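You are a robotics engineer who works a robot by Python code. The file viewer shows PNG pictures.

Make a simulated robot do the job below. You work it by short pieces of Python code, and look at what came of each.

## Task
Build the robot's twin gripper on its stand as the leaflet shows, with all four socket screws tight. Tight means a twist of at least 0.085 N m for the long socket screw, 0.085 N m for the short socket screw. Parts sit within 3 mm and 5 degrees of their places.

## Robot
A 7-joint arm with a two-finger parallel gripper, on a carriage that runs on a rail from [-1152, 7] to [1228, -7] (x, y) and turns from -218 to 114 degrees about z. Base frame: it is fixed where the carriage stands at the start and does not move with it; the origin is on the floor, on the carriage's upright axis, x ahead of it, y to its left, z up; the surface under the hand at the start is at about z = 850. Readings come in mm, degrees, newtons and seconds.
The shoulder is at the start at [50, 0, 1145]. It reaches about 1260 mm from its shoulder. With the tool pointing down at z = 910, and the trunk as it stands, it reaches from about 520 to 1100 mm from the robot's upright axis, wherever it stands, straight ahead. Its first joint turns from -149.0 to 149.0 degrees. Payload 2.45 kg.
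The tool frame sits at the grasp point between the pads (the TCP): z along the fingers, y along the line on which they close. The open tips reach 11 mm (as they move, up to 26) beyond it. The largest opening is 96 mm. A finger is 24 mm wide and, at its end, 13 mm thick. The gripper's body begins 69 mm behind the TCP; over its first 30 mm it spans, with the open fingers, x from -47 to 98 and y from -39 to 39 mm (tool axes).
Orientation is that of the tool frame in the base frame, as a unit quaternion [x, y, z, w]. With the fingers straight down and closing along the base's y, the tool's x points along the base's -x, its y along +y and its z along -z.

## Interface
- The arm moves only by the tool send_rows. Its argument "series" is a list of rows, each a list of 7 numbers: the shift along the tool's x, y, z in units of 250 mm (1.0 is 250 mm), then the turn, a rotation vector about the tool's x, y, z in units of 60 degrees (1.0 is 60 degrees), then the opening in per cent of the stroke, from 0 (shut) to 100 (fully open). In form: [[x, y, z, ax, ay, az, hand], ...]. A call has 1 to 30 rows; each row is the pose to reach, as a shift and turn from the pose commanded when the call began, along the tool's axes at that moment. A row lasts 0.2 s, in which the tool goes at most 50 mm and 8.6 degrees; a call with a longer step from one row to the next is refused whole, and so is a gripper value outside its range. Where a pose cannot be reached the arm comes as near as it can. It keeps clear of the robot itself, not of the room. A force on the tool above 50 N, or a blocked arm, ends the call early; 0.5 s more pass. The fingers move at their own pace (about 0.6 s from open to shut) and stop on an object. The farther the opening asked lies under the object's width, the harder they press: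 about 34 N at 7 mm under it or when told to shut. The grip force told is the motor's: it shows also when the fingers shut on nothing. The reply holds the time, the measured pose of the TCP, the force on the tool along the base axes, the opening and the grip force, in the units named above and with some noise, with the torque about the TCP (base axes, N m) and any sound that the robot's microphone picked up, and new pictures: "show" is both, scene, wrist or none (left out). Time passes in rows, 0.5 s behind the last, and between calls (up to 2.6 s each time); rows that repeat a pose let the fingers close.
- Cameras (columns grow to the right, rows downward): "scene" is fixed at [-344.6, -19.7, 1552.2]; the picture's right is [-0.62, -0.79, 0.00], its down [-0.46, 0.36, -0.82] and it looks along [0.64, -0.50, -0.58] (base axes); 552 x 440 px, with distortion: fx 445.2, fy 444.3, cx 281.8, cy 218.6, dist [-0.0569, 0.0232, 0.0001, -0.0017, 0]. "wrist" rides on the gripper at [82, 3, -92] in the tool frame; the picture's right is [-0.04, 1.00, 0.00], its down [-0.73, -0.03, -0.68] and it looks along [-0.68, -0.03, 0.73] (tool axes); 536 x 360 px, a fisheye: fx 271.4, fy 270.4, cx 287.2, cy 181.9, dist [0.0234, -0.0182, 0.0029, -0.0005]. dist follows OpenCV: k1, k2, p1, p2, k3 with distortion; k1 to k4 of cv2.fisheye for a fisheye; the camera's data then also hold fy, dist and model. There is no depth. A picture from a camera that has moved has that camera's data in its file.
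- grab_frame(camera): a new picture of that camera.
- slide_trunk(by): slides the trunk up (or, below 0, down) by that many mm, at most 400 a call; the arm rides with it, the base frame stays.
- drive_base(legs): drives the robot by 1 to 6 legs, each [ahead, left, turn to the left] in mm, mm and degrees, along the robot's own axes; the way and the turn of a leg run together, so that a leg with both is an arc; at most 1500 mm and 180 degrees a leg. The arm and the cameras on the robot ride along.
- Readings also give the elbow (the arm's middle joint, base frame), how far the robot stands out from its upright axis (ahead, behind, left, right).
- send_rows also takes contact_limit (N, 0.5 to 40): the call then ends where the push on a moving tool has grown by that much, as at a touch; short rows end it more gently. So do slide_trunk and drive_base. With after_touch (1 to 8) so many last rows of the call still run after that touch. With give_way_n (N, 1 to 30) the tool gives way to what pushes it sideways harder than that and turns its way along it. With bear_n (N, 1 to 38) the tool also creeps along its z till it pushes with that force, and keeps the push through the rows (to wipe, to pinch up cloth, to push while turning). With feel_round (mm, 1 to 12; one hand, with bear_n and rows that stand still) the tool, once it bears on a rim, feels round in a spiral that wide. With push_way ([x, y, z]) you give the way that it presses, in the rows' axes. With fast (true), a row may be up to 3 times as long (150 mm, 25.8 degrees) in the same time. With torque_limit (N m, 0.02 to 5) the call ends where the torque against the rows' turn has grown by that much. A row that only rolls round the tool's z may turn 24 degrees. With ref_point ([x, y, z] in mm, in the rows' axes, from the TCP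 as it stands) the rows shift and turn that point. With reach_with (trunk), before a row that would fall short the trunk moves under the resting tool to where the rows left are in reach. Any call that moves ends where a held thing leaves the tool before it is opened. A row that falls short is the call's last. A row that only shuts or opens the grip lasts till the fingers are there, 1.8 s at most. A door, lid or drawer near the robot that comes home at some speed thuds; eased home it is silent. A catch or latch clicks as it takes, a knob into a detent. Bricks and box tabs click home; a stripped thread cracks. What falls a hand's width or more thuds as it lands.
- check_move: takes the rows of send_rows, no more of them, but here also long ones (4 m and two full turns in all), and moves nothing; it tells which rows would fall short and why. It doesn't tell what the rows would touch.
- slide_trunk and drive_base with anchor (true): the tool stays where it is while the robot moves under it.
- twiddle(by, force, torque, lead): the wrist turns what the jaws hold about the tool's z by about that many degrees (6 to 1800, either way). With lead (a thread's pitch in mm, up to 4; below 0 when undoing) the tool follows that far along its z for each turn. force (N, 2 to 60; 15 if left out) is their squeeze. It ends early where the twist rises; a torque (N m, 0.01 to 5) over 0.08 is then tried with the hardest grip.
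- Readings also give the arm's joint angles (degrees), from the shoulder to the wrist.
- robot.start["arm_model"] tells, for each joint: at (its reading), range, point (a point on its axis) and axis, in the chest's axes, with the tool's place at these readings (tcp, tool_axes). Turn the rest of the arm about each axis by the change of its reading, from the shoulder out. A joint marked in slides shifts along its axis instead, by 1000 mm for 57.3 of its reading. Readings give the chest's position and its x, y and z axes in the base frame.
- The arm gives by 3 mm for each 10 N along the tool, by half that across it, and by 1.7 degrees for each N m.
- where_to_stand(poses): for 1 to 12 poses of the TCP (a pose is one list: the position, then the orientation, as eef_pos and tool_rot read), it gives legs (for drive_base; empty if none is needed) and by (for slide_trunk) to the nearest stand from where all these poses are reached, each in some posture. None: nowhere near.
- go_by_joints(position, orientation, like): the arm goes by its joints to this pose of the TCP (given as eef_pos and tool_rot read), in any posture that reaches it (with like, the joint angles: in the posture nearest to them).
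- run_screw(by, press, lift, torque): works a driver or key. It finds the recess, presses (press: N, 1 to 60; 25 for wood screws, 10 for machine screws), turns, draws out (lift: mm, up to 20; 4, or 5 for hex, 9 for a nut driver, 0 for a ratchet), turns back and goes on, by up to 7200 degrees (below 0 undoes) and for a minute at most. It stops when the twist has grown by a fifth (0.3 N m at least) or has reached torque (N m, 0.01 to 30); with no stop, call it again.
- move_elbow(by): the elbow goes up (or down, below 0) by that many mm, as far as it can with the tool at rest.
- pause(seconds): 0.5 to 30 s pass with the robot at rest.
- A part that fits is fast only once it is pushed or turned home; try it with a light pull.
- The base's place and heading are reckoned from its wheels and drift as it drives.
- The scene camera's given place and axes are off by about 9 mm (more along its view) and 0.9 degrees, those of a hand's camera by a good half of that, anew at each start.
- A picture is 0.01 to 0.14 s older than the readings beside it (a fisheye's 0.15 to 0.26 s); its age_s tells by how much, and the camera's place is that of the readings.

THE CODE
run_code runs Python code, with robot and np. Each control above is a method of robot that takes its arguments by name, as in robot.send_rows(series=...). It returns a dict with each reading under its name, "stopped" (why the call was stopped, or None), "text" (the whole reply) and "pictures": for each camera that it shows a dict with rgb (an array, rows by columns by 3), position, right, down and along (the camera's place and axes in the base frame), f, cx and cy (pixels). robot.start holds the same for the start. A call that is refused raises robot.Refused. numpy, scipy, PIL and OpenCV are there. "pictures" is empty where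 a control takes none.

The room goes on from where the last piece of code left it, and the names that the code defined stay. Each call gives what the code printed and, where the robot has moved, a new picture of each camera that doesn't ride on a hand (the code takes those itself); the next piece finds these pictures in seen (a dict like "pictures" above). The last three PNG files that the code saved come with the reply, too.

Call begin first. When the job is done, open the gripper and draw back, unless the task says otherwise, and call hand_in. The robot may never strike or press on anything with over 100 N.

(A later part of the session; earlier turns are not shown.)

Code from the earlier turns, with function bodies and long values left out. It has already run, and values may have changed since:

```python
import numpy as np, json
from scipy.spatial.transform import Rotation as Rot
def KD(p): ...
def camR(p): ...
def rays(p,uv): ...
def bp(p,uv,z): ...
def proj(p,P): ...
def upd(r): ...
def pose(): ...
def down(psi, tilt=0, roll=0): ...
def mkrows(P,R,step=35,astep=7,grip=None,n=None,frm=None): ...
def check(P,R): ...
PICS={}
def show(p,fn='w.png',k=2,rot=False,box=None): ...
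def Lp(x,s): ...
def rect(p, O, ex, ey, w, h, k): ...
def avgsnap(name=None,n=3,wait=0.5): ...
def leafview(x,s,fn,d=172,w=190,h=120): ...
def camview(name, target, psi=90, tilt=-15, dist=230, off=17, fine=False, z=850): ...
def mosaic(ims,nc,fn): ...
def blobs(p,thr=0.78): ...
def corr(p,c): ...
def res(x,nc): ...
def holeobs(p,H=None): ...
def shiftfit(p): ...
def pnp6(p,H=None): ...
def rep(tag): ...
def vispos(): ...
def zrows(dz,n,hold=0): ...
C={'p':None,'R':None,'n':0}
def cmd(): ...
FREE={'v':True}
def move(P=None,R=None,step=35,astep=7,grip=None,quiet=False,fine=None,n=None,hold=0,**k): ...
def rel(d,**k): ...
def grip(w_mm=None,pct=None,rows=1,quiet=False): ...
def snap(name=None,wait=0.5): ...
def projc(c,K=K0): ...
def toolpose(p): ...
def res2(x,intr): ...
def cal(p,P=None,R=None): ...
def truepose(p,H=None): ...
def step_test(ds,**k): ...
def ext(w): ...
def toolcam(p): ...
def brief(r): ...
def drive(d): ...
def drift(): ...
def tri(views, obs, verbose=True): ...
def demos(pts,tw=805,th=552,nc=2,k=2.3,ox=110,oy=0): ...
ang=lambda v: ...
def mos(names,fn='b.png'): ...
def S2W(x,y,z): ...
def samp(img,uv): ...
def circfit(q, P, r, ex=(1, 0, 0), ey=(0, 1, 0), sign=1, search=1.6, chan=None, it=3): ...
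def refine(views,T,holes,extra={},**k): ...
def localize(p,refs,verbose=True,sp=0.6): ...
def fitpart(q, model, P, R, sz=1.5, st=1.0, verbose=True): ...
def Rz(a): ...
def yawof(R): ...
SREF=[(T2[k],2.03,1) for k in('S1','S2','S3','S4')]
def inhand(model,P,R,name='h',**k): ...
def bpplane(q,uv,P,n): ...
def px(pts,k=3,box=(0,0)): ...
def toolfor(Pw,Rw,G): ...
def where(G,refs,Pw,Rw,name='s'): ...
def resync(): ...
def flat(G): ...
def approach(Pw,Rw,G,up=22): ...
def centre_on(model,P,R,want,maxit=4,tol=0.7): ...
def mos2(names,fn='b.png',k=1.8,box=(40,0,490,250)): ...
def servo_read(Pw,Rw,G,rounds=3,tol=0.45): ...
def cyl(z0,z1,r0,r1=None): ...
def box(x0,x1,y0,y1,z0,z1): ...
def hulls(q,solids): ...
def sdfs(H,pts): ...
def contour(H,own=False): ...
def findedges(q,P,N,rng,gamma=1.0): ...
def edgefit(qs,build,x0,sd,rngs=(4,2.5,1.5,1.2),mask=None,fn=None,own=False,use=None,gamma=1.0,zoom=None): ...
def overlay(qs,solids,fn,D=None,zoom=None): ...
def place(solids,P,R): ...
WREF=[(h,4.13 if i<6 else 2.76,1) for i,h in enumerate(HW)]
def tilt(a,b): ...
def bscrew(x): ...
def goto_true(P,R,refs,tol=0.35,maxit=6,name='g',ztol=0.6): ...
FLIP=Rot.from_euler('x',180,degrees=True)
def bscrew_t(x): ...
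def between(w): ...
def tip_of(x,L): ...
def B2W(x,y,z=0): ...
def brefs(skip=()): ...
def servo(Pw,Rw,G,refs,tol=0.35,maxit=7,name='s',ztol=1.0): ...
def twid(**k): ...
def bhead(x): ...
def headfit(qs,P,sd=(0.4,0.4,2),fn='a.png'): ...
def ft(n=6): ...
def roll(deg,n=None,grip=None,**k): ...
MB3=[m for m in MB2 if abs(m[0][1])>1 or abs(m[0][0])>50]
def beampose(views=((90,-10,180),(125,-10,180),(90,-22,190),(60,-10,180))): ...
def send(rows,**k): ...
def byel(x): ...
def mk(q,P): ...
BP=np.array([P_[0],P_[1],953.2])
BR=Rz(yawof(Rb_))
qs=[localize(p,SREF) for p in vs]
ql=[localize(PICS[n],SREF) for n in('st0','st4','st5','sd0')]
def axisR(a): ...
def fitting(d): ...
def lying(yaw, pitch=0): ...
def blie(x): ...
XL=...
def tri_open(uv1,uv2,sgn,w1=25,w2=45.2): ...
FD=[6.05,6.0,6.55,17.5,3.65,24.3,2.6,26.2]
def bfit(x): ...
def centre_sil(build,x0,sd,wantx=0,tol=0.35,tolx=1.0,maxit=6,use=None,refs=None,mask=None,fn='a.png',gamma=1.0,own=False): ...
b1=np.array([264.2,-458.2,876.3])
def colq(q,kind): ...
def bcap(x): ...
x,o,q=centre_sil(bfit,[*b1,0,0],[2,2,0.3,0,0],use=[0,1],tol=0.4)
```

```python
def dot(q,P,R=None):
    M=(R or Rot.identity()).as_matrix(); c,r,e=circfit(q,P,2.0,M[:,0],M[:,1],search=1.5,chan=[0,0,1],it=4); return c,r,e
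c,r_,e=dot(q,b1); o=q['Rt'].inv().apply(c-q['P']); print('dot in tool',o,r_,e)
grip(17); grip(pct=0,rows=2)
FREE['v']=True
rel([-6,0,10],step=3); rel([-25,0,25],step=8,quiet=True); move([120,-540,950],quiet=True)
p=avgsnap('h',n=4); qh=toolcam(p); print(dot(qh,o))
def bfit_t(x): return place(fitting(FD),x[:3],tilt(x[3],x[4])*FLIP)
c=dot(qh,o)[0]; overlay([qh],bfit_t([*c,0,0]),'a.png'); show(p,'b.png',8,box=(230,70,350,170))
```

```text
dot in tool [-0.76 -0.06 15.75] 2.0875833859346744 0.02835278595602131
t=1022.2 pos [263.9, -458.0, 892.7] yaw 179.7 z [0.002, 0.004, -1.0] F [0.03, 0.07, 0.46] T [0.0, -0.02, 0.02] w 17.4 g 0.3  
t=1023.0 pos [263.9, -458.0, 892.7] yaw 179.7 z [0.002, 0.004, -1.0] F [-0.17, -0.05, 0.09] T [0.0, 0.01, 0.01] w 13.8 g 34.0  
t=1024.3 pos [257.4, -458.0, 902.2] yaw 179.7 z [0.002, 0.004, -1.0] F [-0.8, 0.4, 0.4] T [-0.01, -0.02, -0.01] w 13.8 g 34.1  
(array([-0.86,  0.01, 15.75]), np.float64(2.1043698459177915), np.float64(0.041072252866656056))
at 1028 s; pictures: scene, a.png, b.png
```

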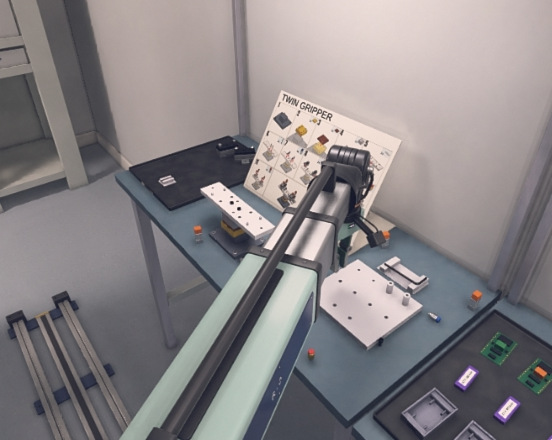

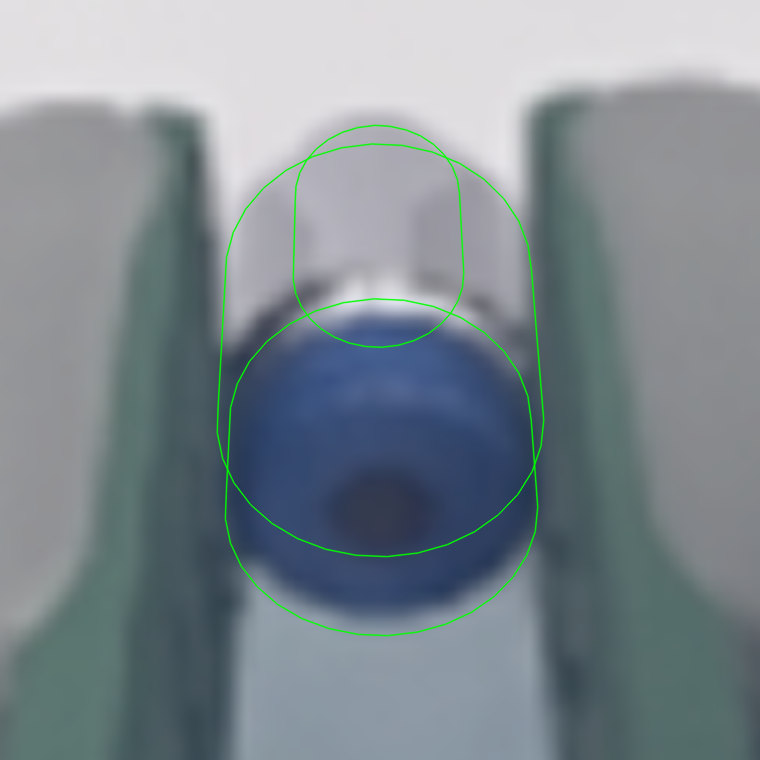

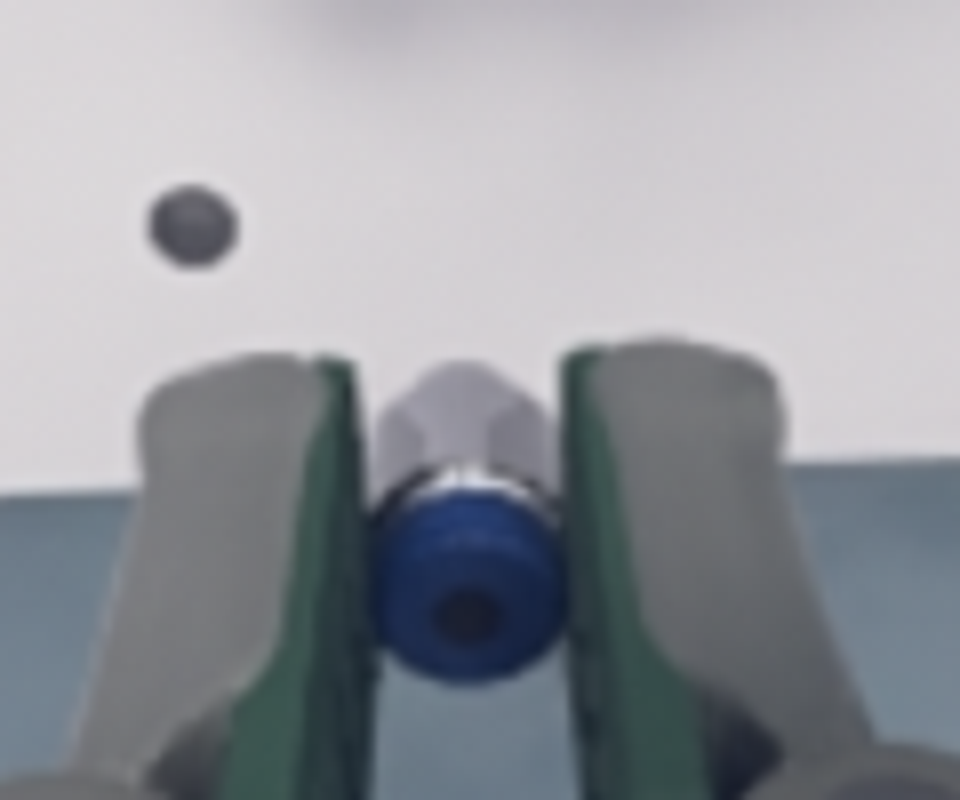

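```python
OCC=[(16,0),(-16,0)]
def hover_peg(tip,T,refs,psi=90,h=2.5,tol=0.5,safe=1035):
    G=(np.array(tip,float),down(psi).inv())
    if C['p'][2]<safe: move([*C['p'][:2],safe],step=20,quiet=True)
    approach(T+[0,0,h],Rot.identity(),G)
    q,e=servo(T+[0,0,h],Rot.identity(),G,refs,tol=tol); return G,q,e
T_=B2W(41.9,-15.97); R_=brefs(OCC+[(42,-16)])
G,q,e=hover_peg([-0.8,0,42.0],T_,R_); show(PICS['s'],'a.png',5,box=(170,30,410,200))
```

```text
t=1035.8 pos [446.2, -490.1, 996.6] yaw 90.0 z [0.003, 0.0, -1.0] F [-0.3, 0.5, -0.6] T [-0.04, -0.01, -0.01] w 13.8 g 34.0  
 err [-0.11 -1.84  0.15] [0.04 0.18 0.09] n 6
 err [0.58 0.62 0.26] [ 0.01 -0.37  0.14] n 6
 err [-0.11 -0.2   0.33] [-0.1  -0.31  0.11] n 6
at 1038 s; pictures: scene, a.png
```

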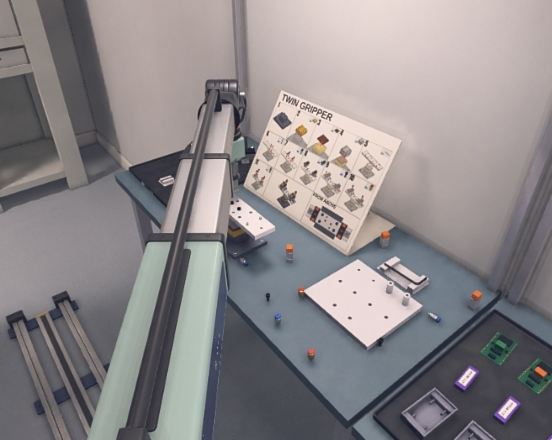

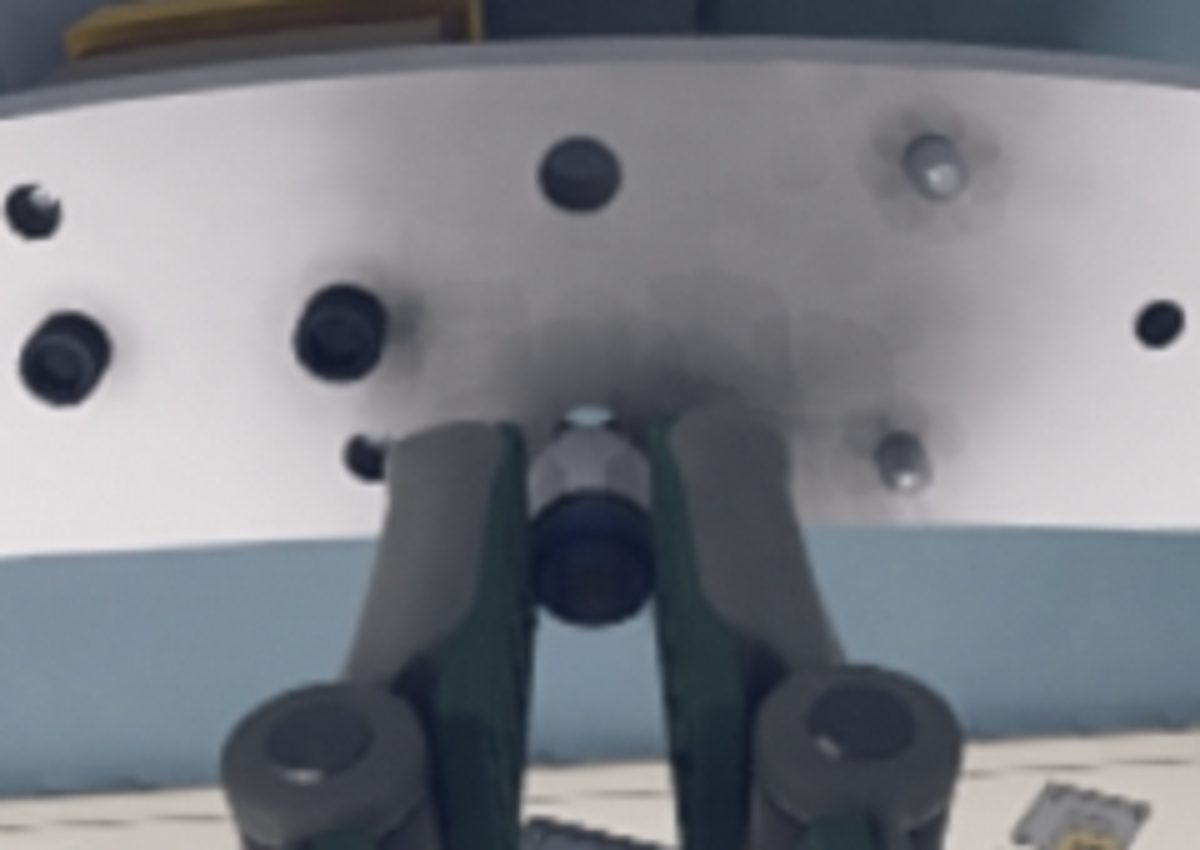

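```python
FREE['v']=False
r=rel([0,0,-14],step=1,contact_limit=4)
where(G,R_,T_,Rot.identity()); show(PICS['s'],'a.png',5,box=(170,30,410,200))
p=PICS['s']; q=localize(p,SREF); fitpart(q,[m for m in MB3 if not(m[0][0]>40 and m[0][1]<-10)],BP,BR)
```

```text
!! ['heard: snap']
t=1041.8 pos [447.0, -492.5, 987.7] yaw 90.0 z [0.001, -0.001, -1.0] F [0.1, -0.3, 1.5] T [-0.01, 0.01, 0.0] w 13.8 g 34.0 STOP:stopped in row 14: touch ['heard: snap']
 loc n=6 corr [-1.01 -0.37  0.16] px 0.20
 part-target [-0.1  -0.36 -7.73] rot [-0.12  0.02 -0.09] F [-0.07, 0.01, 0.04] T [-0.01, -0.04, -0.02]
 loc n=1 corr [-0.72 -0.2   0.3 ] px 0.03
 fit n=6 P [ 405.57 -477.    953.35] d [0.25 0.14 0.15] rot [-0.19 -0.05  0.08] px 0.17
at 1042 s; pictures: scene, a.png
```

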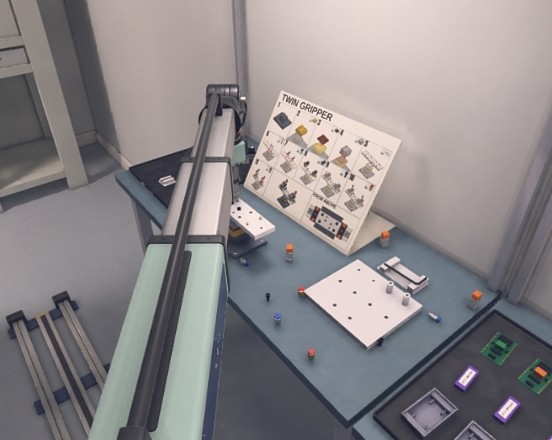

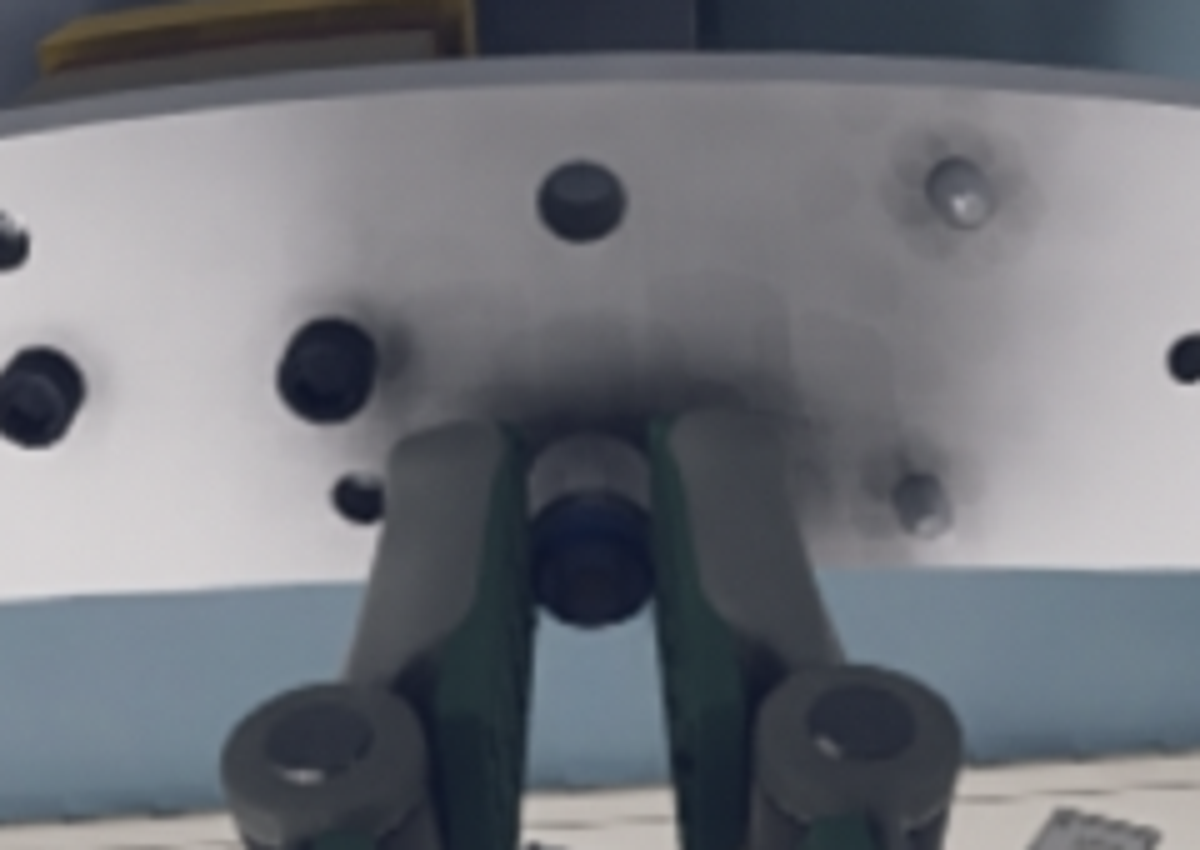

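```python
r=rel([0,0,2],step=0.7,contact_limit=3); where(G,R_,T_,Rot.identity())
p=PICS['s']; q=localize(p,SREF); fitpart(q,[m for m in MB3 if not(m[0][0]>40 and m[0][1]<-10)],BP,BR)
```

```text
t=1043.8 pos [447.3, -492.6, 987.7] yaw 90.0 z [0.0, -0.003, -1.0] F [0.5, 0.4, 0.3] T [0.0, -0.02, 0.0] w 13.8 g 33.9 STOP:stopped in row 3: touch 
 loc n=6 corr [-1.32 -0.2   0.13] px 0.17
 part-target [-0.11 -0.38 -7.74] rot [-0.14  0.03 -0.07] F [1.21, -0.68, 0.06] T [0.0, -0.01, -0.02]
 loc n=1 corr [-0.66 -0.33  0.29] px 0.03
 fit n=6 P [ 405.96 -477.28  953.37] d [ 0.65 -0.13  0.17] rot [-0.12 -0.04  0.04] px 0.18
at 1044 s; pictures: scene
```

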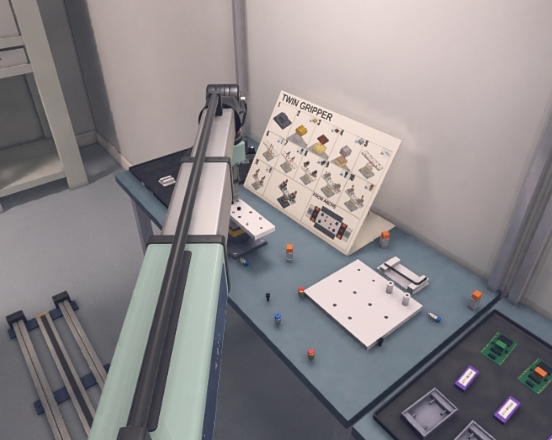

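```python
grip(22); FREE['v']=True; rel([0,0,18],step=5,quiet=True); rel([0,0,30],quiet=True); OCC.append((42,-16))
move([200,-450,1030],down(110),grip=100,quiet=True)
for i,(ps,ti,di) in enumerate([(180,0,170),(135,0,170),(225,0,170),(90,-5,175)]):
    camview('n%d'%i,(165,-410,865),psi=ps,tilt=ti,dist=di,off=13)
mos2(['n%d'%i for i in range(4)])
```

```text
t=1044.9 pos [447.1, -492.6, 987.6] yaw 90.0 z [0.0, -0.003, -1.0] F [0.64, -0.41, 0.14] T [-0.02, -0.01, -0.01] w 22.1 g 0.0  
n0 [ 158.3 -412.1  921.6]
n1 [ 162.7 -409.4  921.5]
n2 [ 164.7 -413.9  918.9]
n3 [ 162.5 -408.8  924.3]
at 1063 s; pictures: scene, b.png
```

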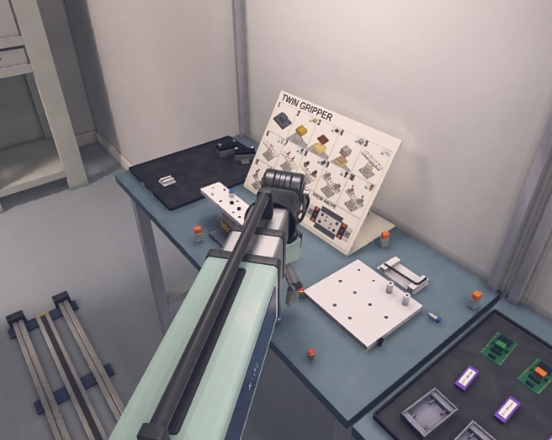

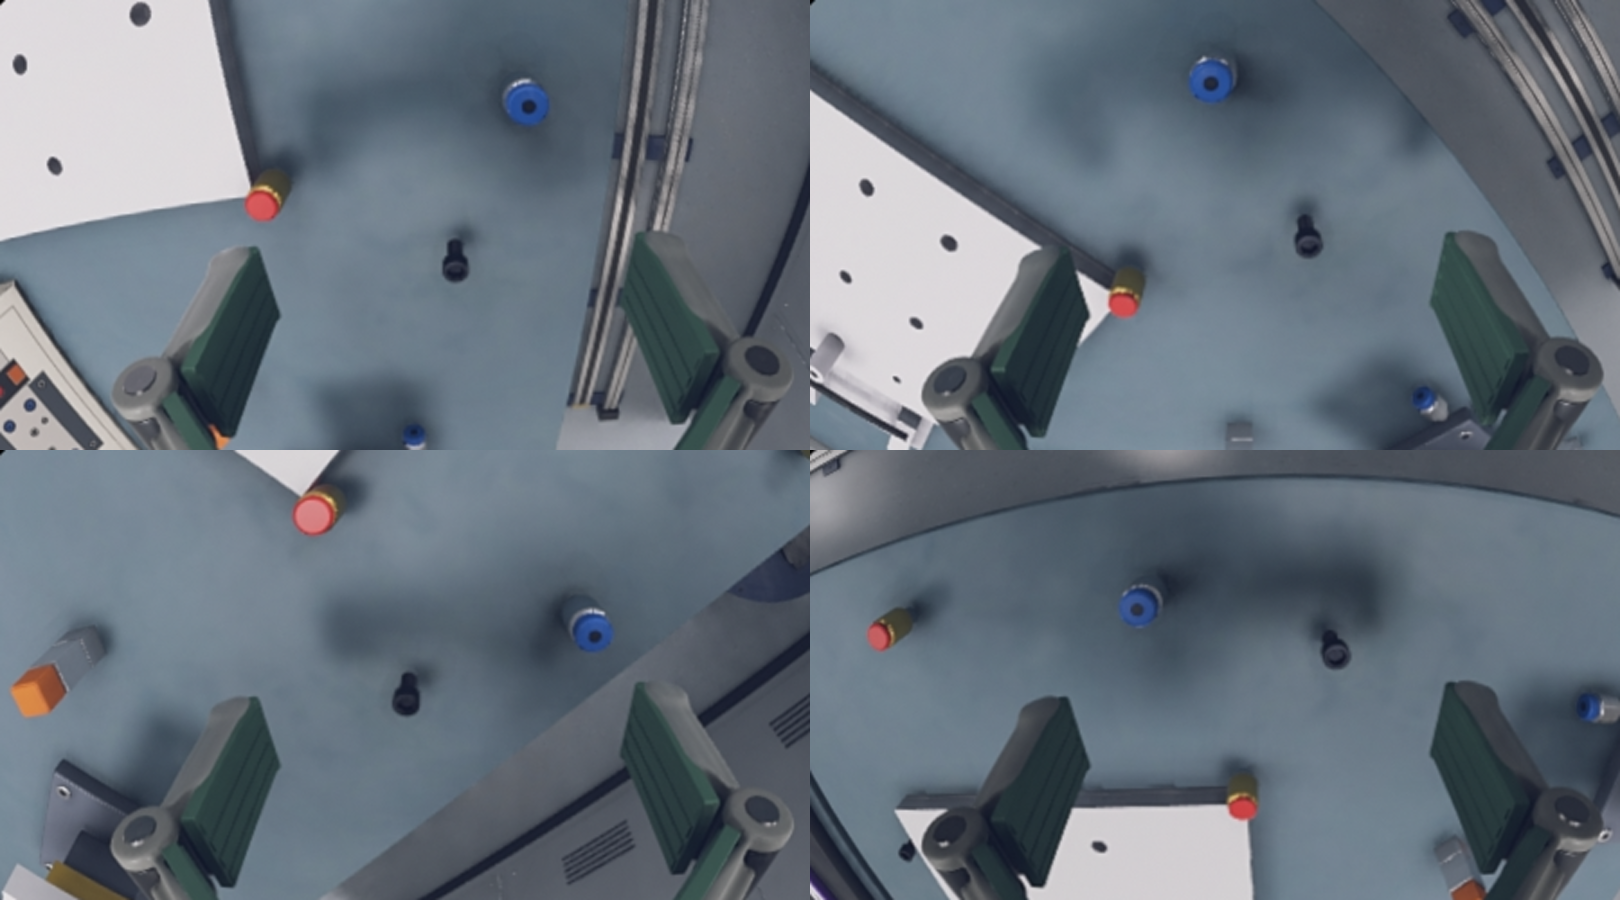

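```python
vs=[PICS['n%d'%i] for i in range(4)]
ob={'b2':[(528,106),(1211,83),(595,636),(1137,609)],'s1':[(455,269),(1309,245),(406,703),(1336,656)],'r1':[(261,207),(1124,305),(312,516),(1243,809)]}
N_=tri(vs,{k:demos(v,810,450,2,1.8,40,0) for k,v in ob.items()}); qn=N_['_q']
Xs1=edgefit(qn,bscrew,[*N_['s1'],0,0,4.3,5,2.5,17],[2,2,2,0,0,1,2,1,2],fn='b.png',gamma=0.7); print('short screw',Xs1)
def centre_dot(P,tol=0.35,tolx=1.0,maxit=6,refs=None):
    FREE['v']=False; P=np.array(P,float)
    for it in range(maxit):
        p=avgsnap('g',n=2); q=localize(p,refs,verbose=False) if refs else cal(p)
        x=edgefit([colq(q,'blue')],bcap,[*P,5.9,4.6],[3,3,0,0,0],rngs=(7,4,2)) if it==0 else P
        c,r,e=dot(q,[x[0],x[1],P[2]]); assert abs(r-2)<0.4 and e<0.15,(c,r,e); P=c
        o=q['Rt'].inv().apply(c-q['P']); print(' dot',c,'in tool',o); d=np.array([o[0],o[1],0])
        if (abs(d[1])<tol+0.04*it and abs(d[0])<tolx) or it==maxit-1: break
        rel(q['Rt'].apply(d*[abs(d[0])>0.5*tolx,1 if it==0 else 0.8,0])*[1,1,0],step=1.5,quiet=True)
    FREE['v']=True; return c,o,q
def pick_fitting(P,psi,refs=None,depth=11):
    move([P[0],P[1],P[2]+55],down(psi),grip=100*30/96,quiet=True); move([P[0],P[1],P[2]+40],step=6,quiet=True); move([P[0],P[1],P[2]+33],step=2,contact_limit=4,quiet=True)
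    c,o,q=centre_dot(P,tol=0.7,refs=refs)
    FREE['v']=False; r=rel([0,0,-(o[2]-(26.7-depth))],step=2,contact_limit=3); assert not r['stopped']
    c,o,q=centre_dot(c,refs=refs)
    grip(18,quiet=True); grip(pct=0,rows=2)
    return o
b2=np.array([*N_['b2'][:2],876.3])
o=pick_fitting(b2,180)
rel([0,0,10],step=3,quiet=True); move([110,-540,960],quiet=True)
p=avgsnap('h',n=3); qh=toolcam(p); c=dot(qh,o)[0]; print(c); overlay([qh],bfit_t([*c,0,0]),'a.png')
```

```text
b2 [ 126.11 -387.98  876.03] max px err 0.23
s1 [ 189.79 -411.07  867.65] max px err 0.33
r1 [ 154.44 -474.02  874.12] max px err 0.15
short screw [ 189.84 -411.07  868.43    0.      0.      4.79    4.7     2.96   17.27]
 dot [ 126.03 -388.29  876.3 ] in tool [ 0.46  0.56 31.84]
t=1071.1 pos [125.4, -388.3, 893.5] yaw -179.9 z [0.004, -0.002, -1.0] F [0.1, -0.1, -0.1] T [0.0, -0.01, -0.01] w 30.0 g 0.0  
 dot [ 125.49 -387.75  876.3 ] in tool [ 0.33  0.5  16.37]
 dot [ 125.44 -387.73  876.3 ] in tool [ 0.33  0.47 16.37]
 dot [ 125.45 -387.72  876.3 ] in tool [ 0.32  0.48 16.37]
 dot [ 125.99 -388.04  876.3 ] in tool [ 0.29 -0.89 15.13]
 dot [ 127.   -388.16  876.3 ] in tool [ 0.57 -0.3  15.91]
t=1076.6 pos [127.2, -387.8, 893.0] yaw -179.9 z [0.004, -0.002, -1.0] F [0.09, 0.06, -0.12] T [-0.04, 0.01, 0.01] w 13.6 g 33.4  
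[ 0.54  0.1  15.91]
at 1080 s; pictures: scene, b.png, a.png
```

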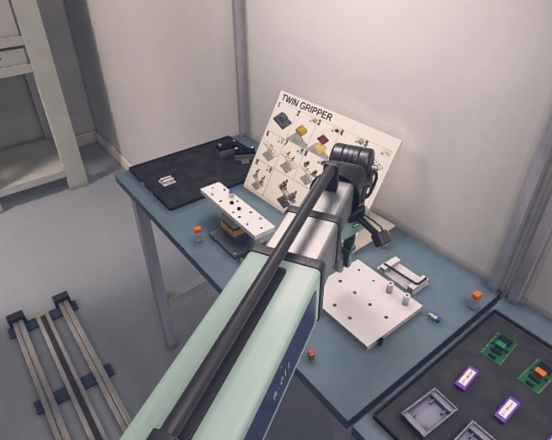

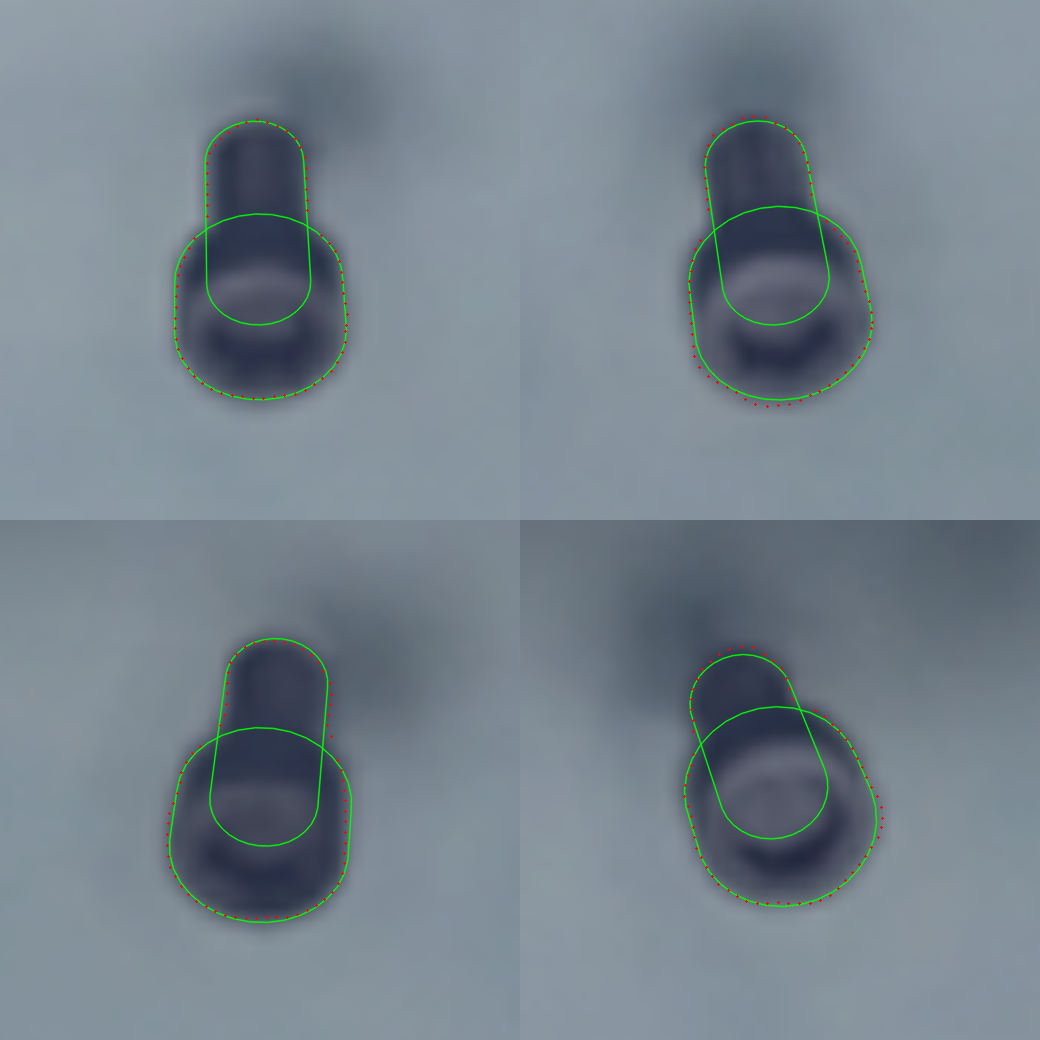

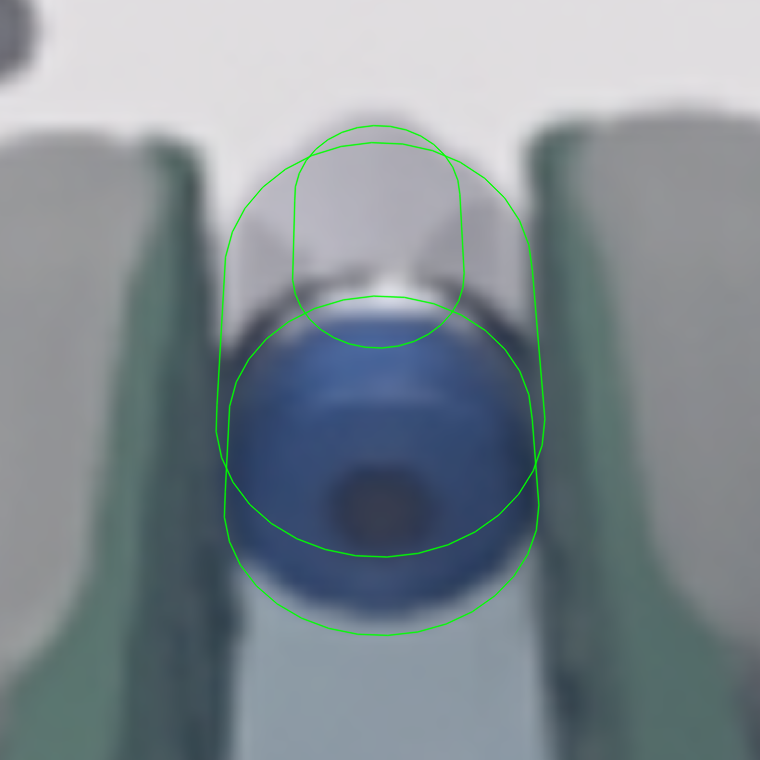

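```python
def put_fitting(c,xy,psi=90):
    T_=B2W(xy[0]*41.9,xy[1]*15.97); R_=brefs(OCC+[(42*xy[0],16*xy[1])])
    G,q,e=hover_peg([c[0],0,c[2]+26.25],T_,R_,psi=psi)
    assert np.linalg.norm(e[:2])<0.8
    FREE['v']=False; r=rel([0,0,-14],step=1,contact_limit=4); d=where(G,R_,T_,Rot.identity()); show(PICS['s'],'a.png',5,box=(170,30,410,200))
    return r,d,G,R_,T_
r,d,G,R_,T_=put_fitting(c,(-1,-1))
```

```text
t=1087.4 pos [362.9, -493.0, 998.3] yaw 90.0 z [-0.003, 0.003, -1.0] F [0.4, 0.3, 0.0] T [-0.02, -0.01, 0.0] w 13.6 g 33.7  
 err [ 0.01 -0.68 -0.45] [-0.22 -0.13 -0.11] n 6
 err [ 0.   -0.73 -0.49] [-0.22 -0.14 -0.11] n 6
 err [-0.81 -0.1   0.57] [-0.24 -0.13 -0.12] n 6
 err [0.55 0.1  0.63] [-0.21 -0.14 -0.12] n 6
 err [0.55 0.1  0.64] [-0.21 -0.14 -0.12] n 6
 err [-0.23  0.74 -0.35] [-0.23 -0.15 -0.11] n 6
 err [-0.04 -0.64 -0.26] [-0.24 -0.14 -0.11] n 6
!! ['heard: snap']
t=1096.9 pos [362.7, -492.7, 987.7] yaw 90.2 z [0.001, 0.004, -1.0] F [0.4, -0.2, 0.3] T [0.0, -0.09, -0.01] w 13.6 g 34.2 STOP:stopped in row 14: touch ['heard: snap']
 loc n=6 corr [0.19 0.   0.05] px 0.16
 part-target [ 0.01 -0.12 -7.5 ] rot [ 0.24 -0.05  0.2 ] F [-0.33, -0.29, 0.42] T [-0.06, -0.06, -0.04]
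at 1097 s; pictures: scene, a.png
```

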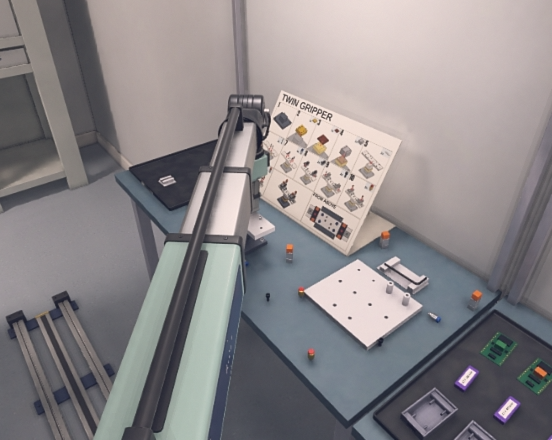

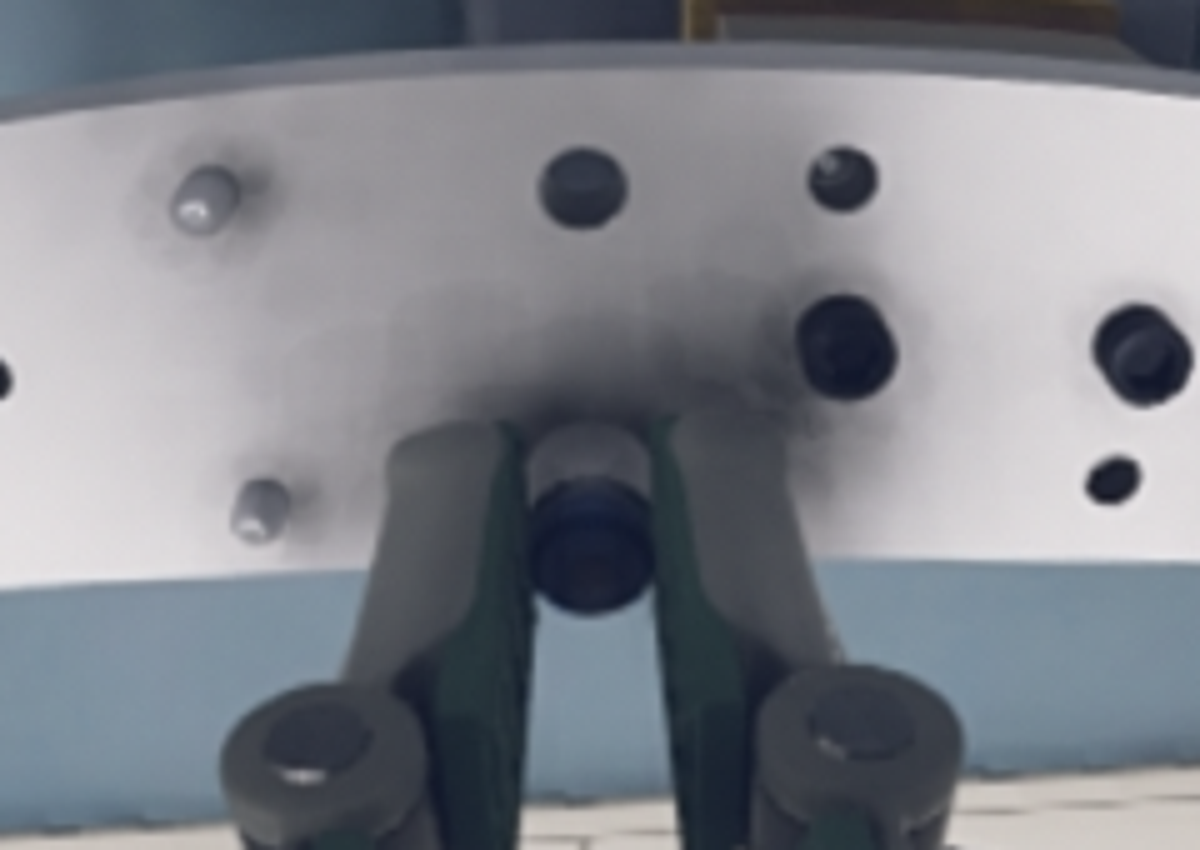

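```python
grip(22); FREE['v']=True; rel([0,0,18],step=5,quiet=True); rel([0,0,30],quiet=True); OCC.append((-42,-16))
move([100,-560,1030],down(90),grip=100,quiet=True); move([-50,-620,980],quiet=True)
for i,(ps,ti,di) in enumerate([(90,0,175),(135,0,175),(180,-5,175),(30,0,180)]):
    camview('m%d'%i,(-55,-640,858),psi=ps,tilt=ti,dist=di+12,off=13)
mos2(['m%d'%i for i in range(4)])
```

```text
t=1098.2 pos [362.6, -492.7, 987.7] yaw 90.2 z [0.001, 0.004, -1.0] F [-0.05, 0.13, 0.0] T [0.01, 0.02, 0.01] w 22.1 g 0.0  
m0 [ -57.  -630.   925.8]
m1 [ -65.5 -632.7  929.6]
m2 [ -58.9 -642.7  929.6]
m3 [ -45.4 -629.5  933.9]
at 1116 s; pictures: scene, b.png
```

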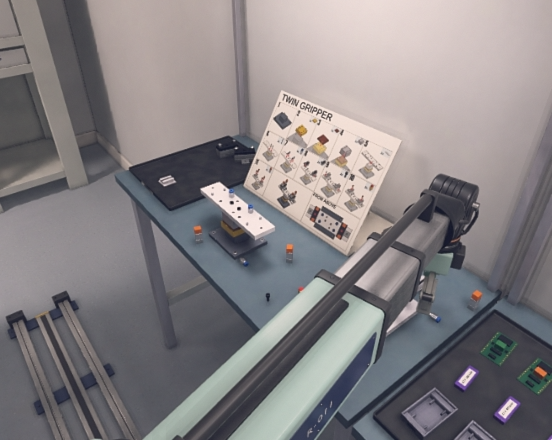

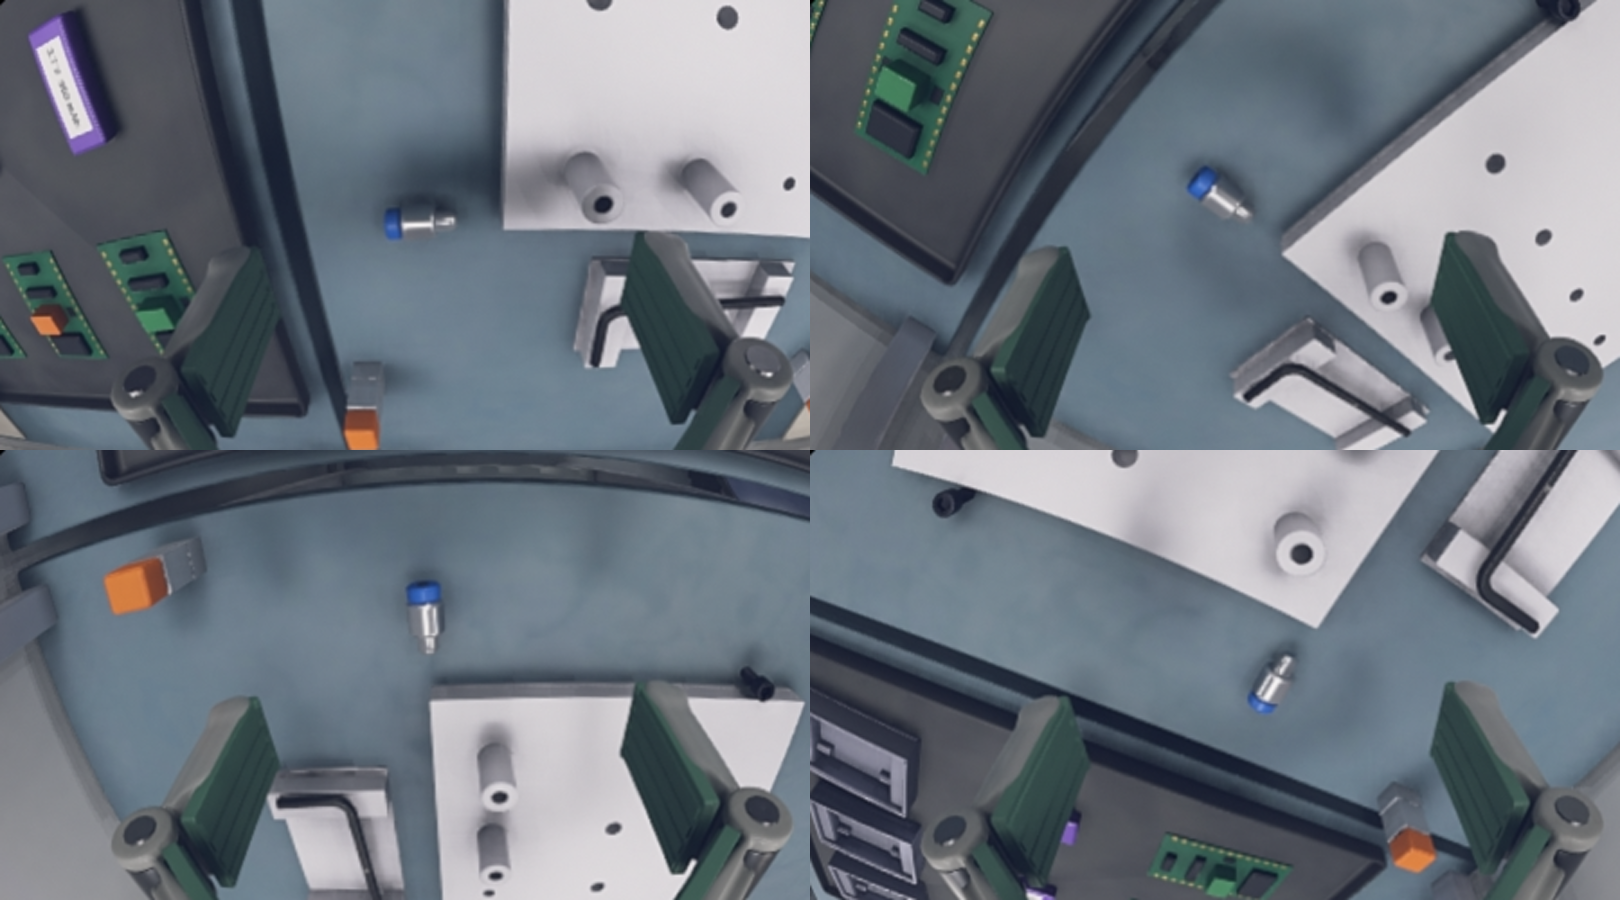

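```python
vs=[PICS['m%d'%i] for i in range(4)]
ob={'cap':[(385,224),(1196,177),(423,583),(1261,708)],'tip':[(456,221),(1250,214),(429,652),(1289,656)],'or4':[(362,436),(129,590),(1414,854)],'s2':[(765,693),(945,505),(1563,9)],'pcb':[(157,322),(897,88),(1222,886)],'plate':[(504,229),(1283,253),(430,701),(1317,628)]}
M_=tri(vs,{k:demos(v,810,450,2,1.8,40,0) for k,v in ob.items()}); qm=[localize(p,WREF) for p in vs]
FD=[6.0,5.0,6.8,17.8,3.65,24.3,2.6,26.2]
def blie2(x): return place(fitting(FD),x[:3],lying(x[3],x[4]))
XL2=edgefit(qm,blie2,[*M_['cap'][:2],856.8,ang(M_['tip']-M_['cap']),0],[3,3,0.5,6,0.01],fn='a.png'); print(XL2)
XL=edgefit(ql+qs[1:3],blie2,[*XL[:2],856.8,XL[3],0],[3,3,0.5,6,0.01],fn='b.png'); print(XL)
def lean_pick_pose(X,alpha,sA=5.5,lift=0):
    u=np.array([np.cos(np.radians(X[3])),np.sin(np.radians(X[3])),0]); R=down(X[3],-alpha)
    A=np.array([X[0],X[1],850.2+lift])+sA*u
    return A-R.apply([-11.5,0,26.7]),R
P_,Rr=lean_pick_pose(XL2,50); print(P_); check(P_,Rr)
```

```text
cap [ -80.13 -650.03  856.05] max px err 1.11
tip [ -53.26 -649.33  855.58] max px err 1.02
or4 [-100.07 -742.52  888.56] max px err 0.32
s2 [ -41.55 -510.61  868.33] max px err 1.09
pcb [-196.76 -687.07  863.47] max px err 0.76
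plate [ -35.27 -650.02  862.26] max px err 0.48
 loc n=4 corr [0.28 0.09 0.42] px 0.06
 loc n=6 corr [ 0.95 -0.13 -0.27] px 0.10
 loc n=4 corr [0.51 0.43 0.03] px 0.09
no refs
[ -78.98 -649.69  855.63    0.86    0.  ]
[ 309.7  -438.06  855.89   -2.63    0.  ]
[ -86.54 -649.8   876.17]
every row is in reach
at 1116 s; pictures: scene, a.png, b.png
```

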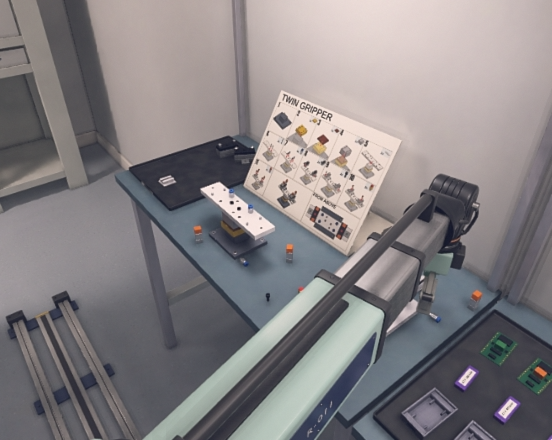

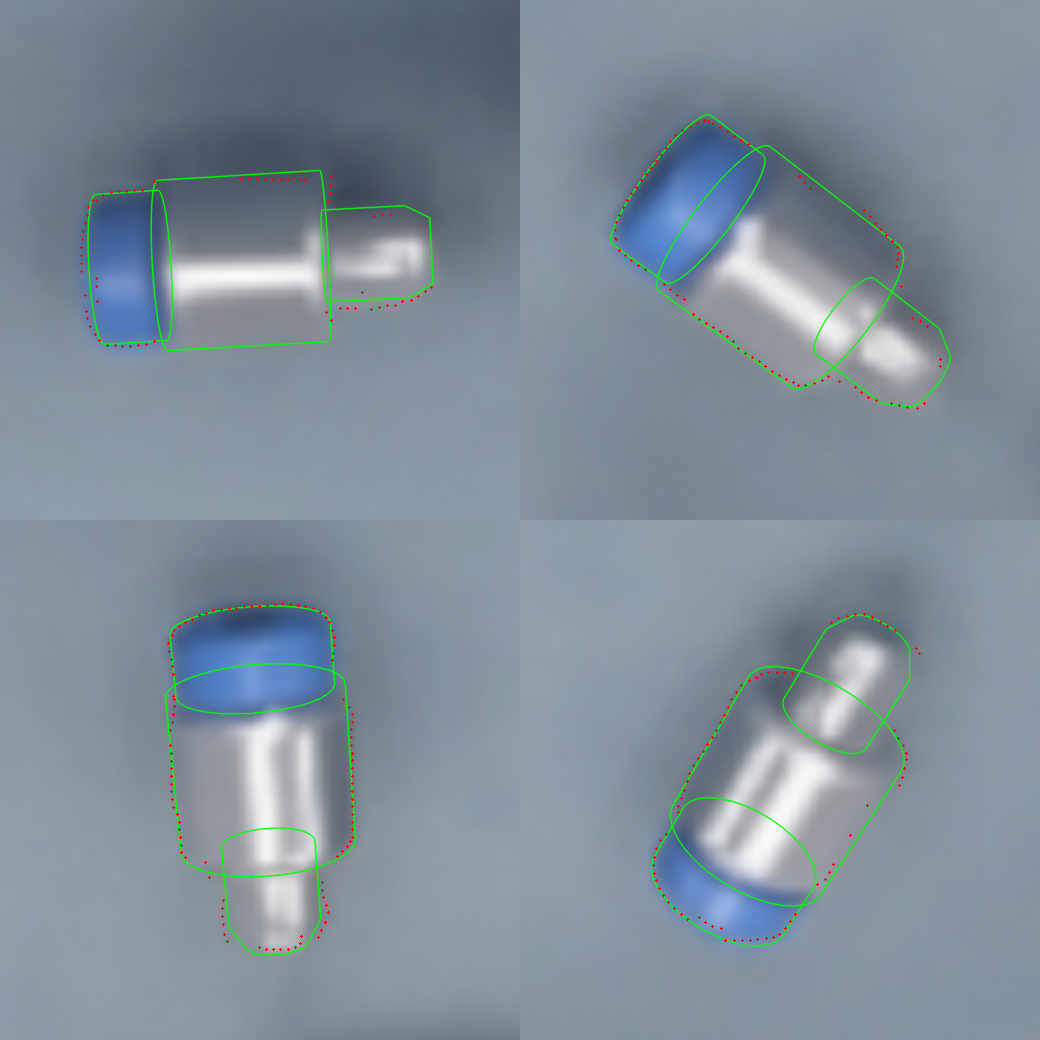

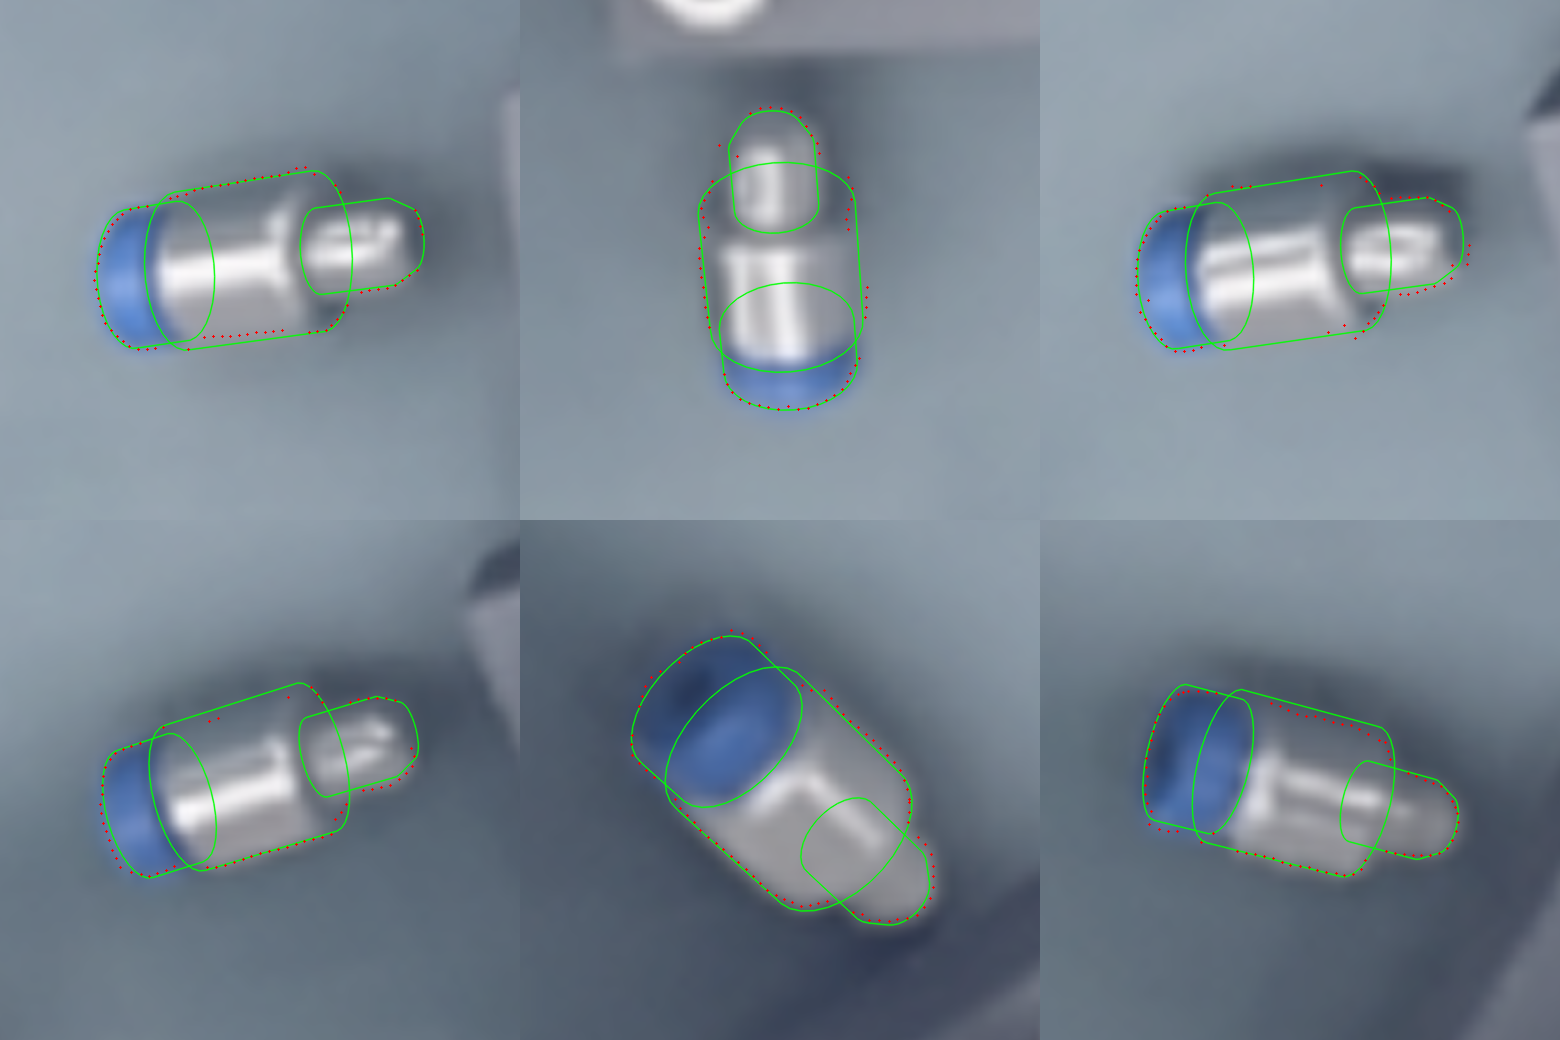

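```python
move([-70,-640,985],grip=100*28/96,quiet=True)
move(P_+[0,0,90],Rr); move(P_+[0,0,25],step=12,quiet=True); move(P_+[0,0,17],step=3,contact_limit=4)
p=avgsnap('g'); q=cal(p)
X=edgefit([q],blie2,XL2,[2,2,0,3,0],fn='a.png',zoom=45); print(X,'cap in tool',q['Rt'].inv().apply(X[:3]-q['P'])); show(p,'b.png',3)
```

```text
t=1118.9 pos [-87.0, -649.9, 967.2] yaw 0.9 z [0.765, 0.011, -0.644] F [-0.5, 0.2, 0.2] T [0.0, 0.0, 0.01] w 28.0 g 0.1  
t=1121.6 pos [-85.8, -649.5, 893.8] yaw 0.9 z [0.764, 0.011, -0.645] F [-0.3, 0.8, -0.5] T [0.02, -0.01, -0.02] w 28.0 g 0.0  
[ -79.21 -650.41  855.63    2.1     0.  ] cap in tool [-24.41   0.79  29.53]
at 1122 s; pictures: scene, a.png, b.png
```

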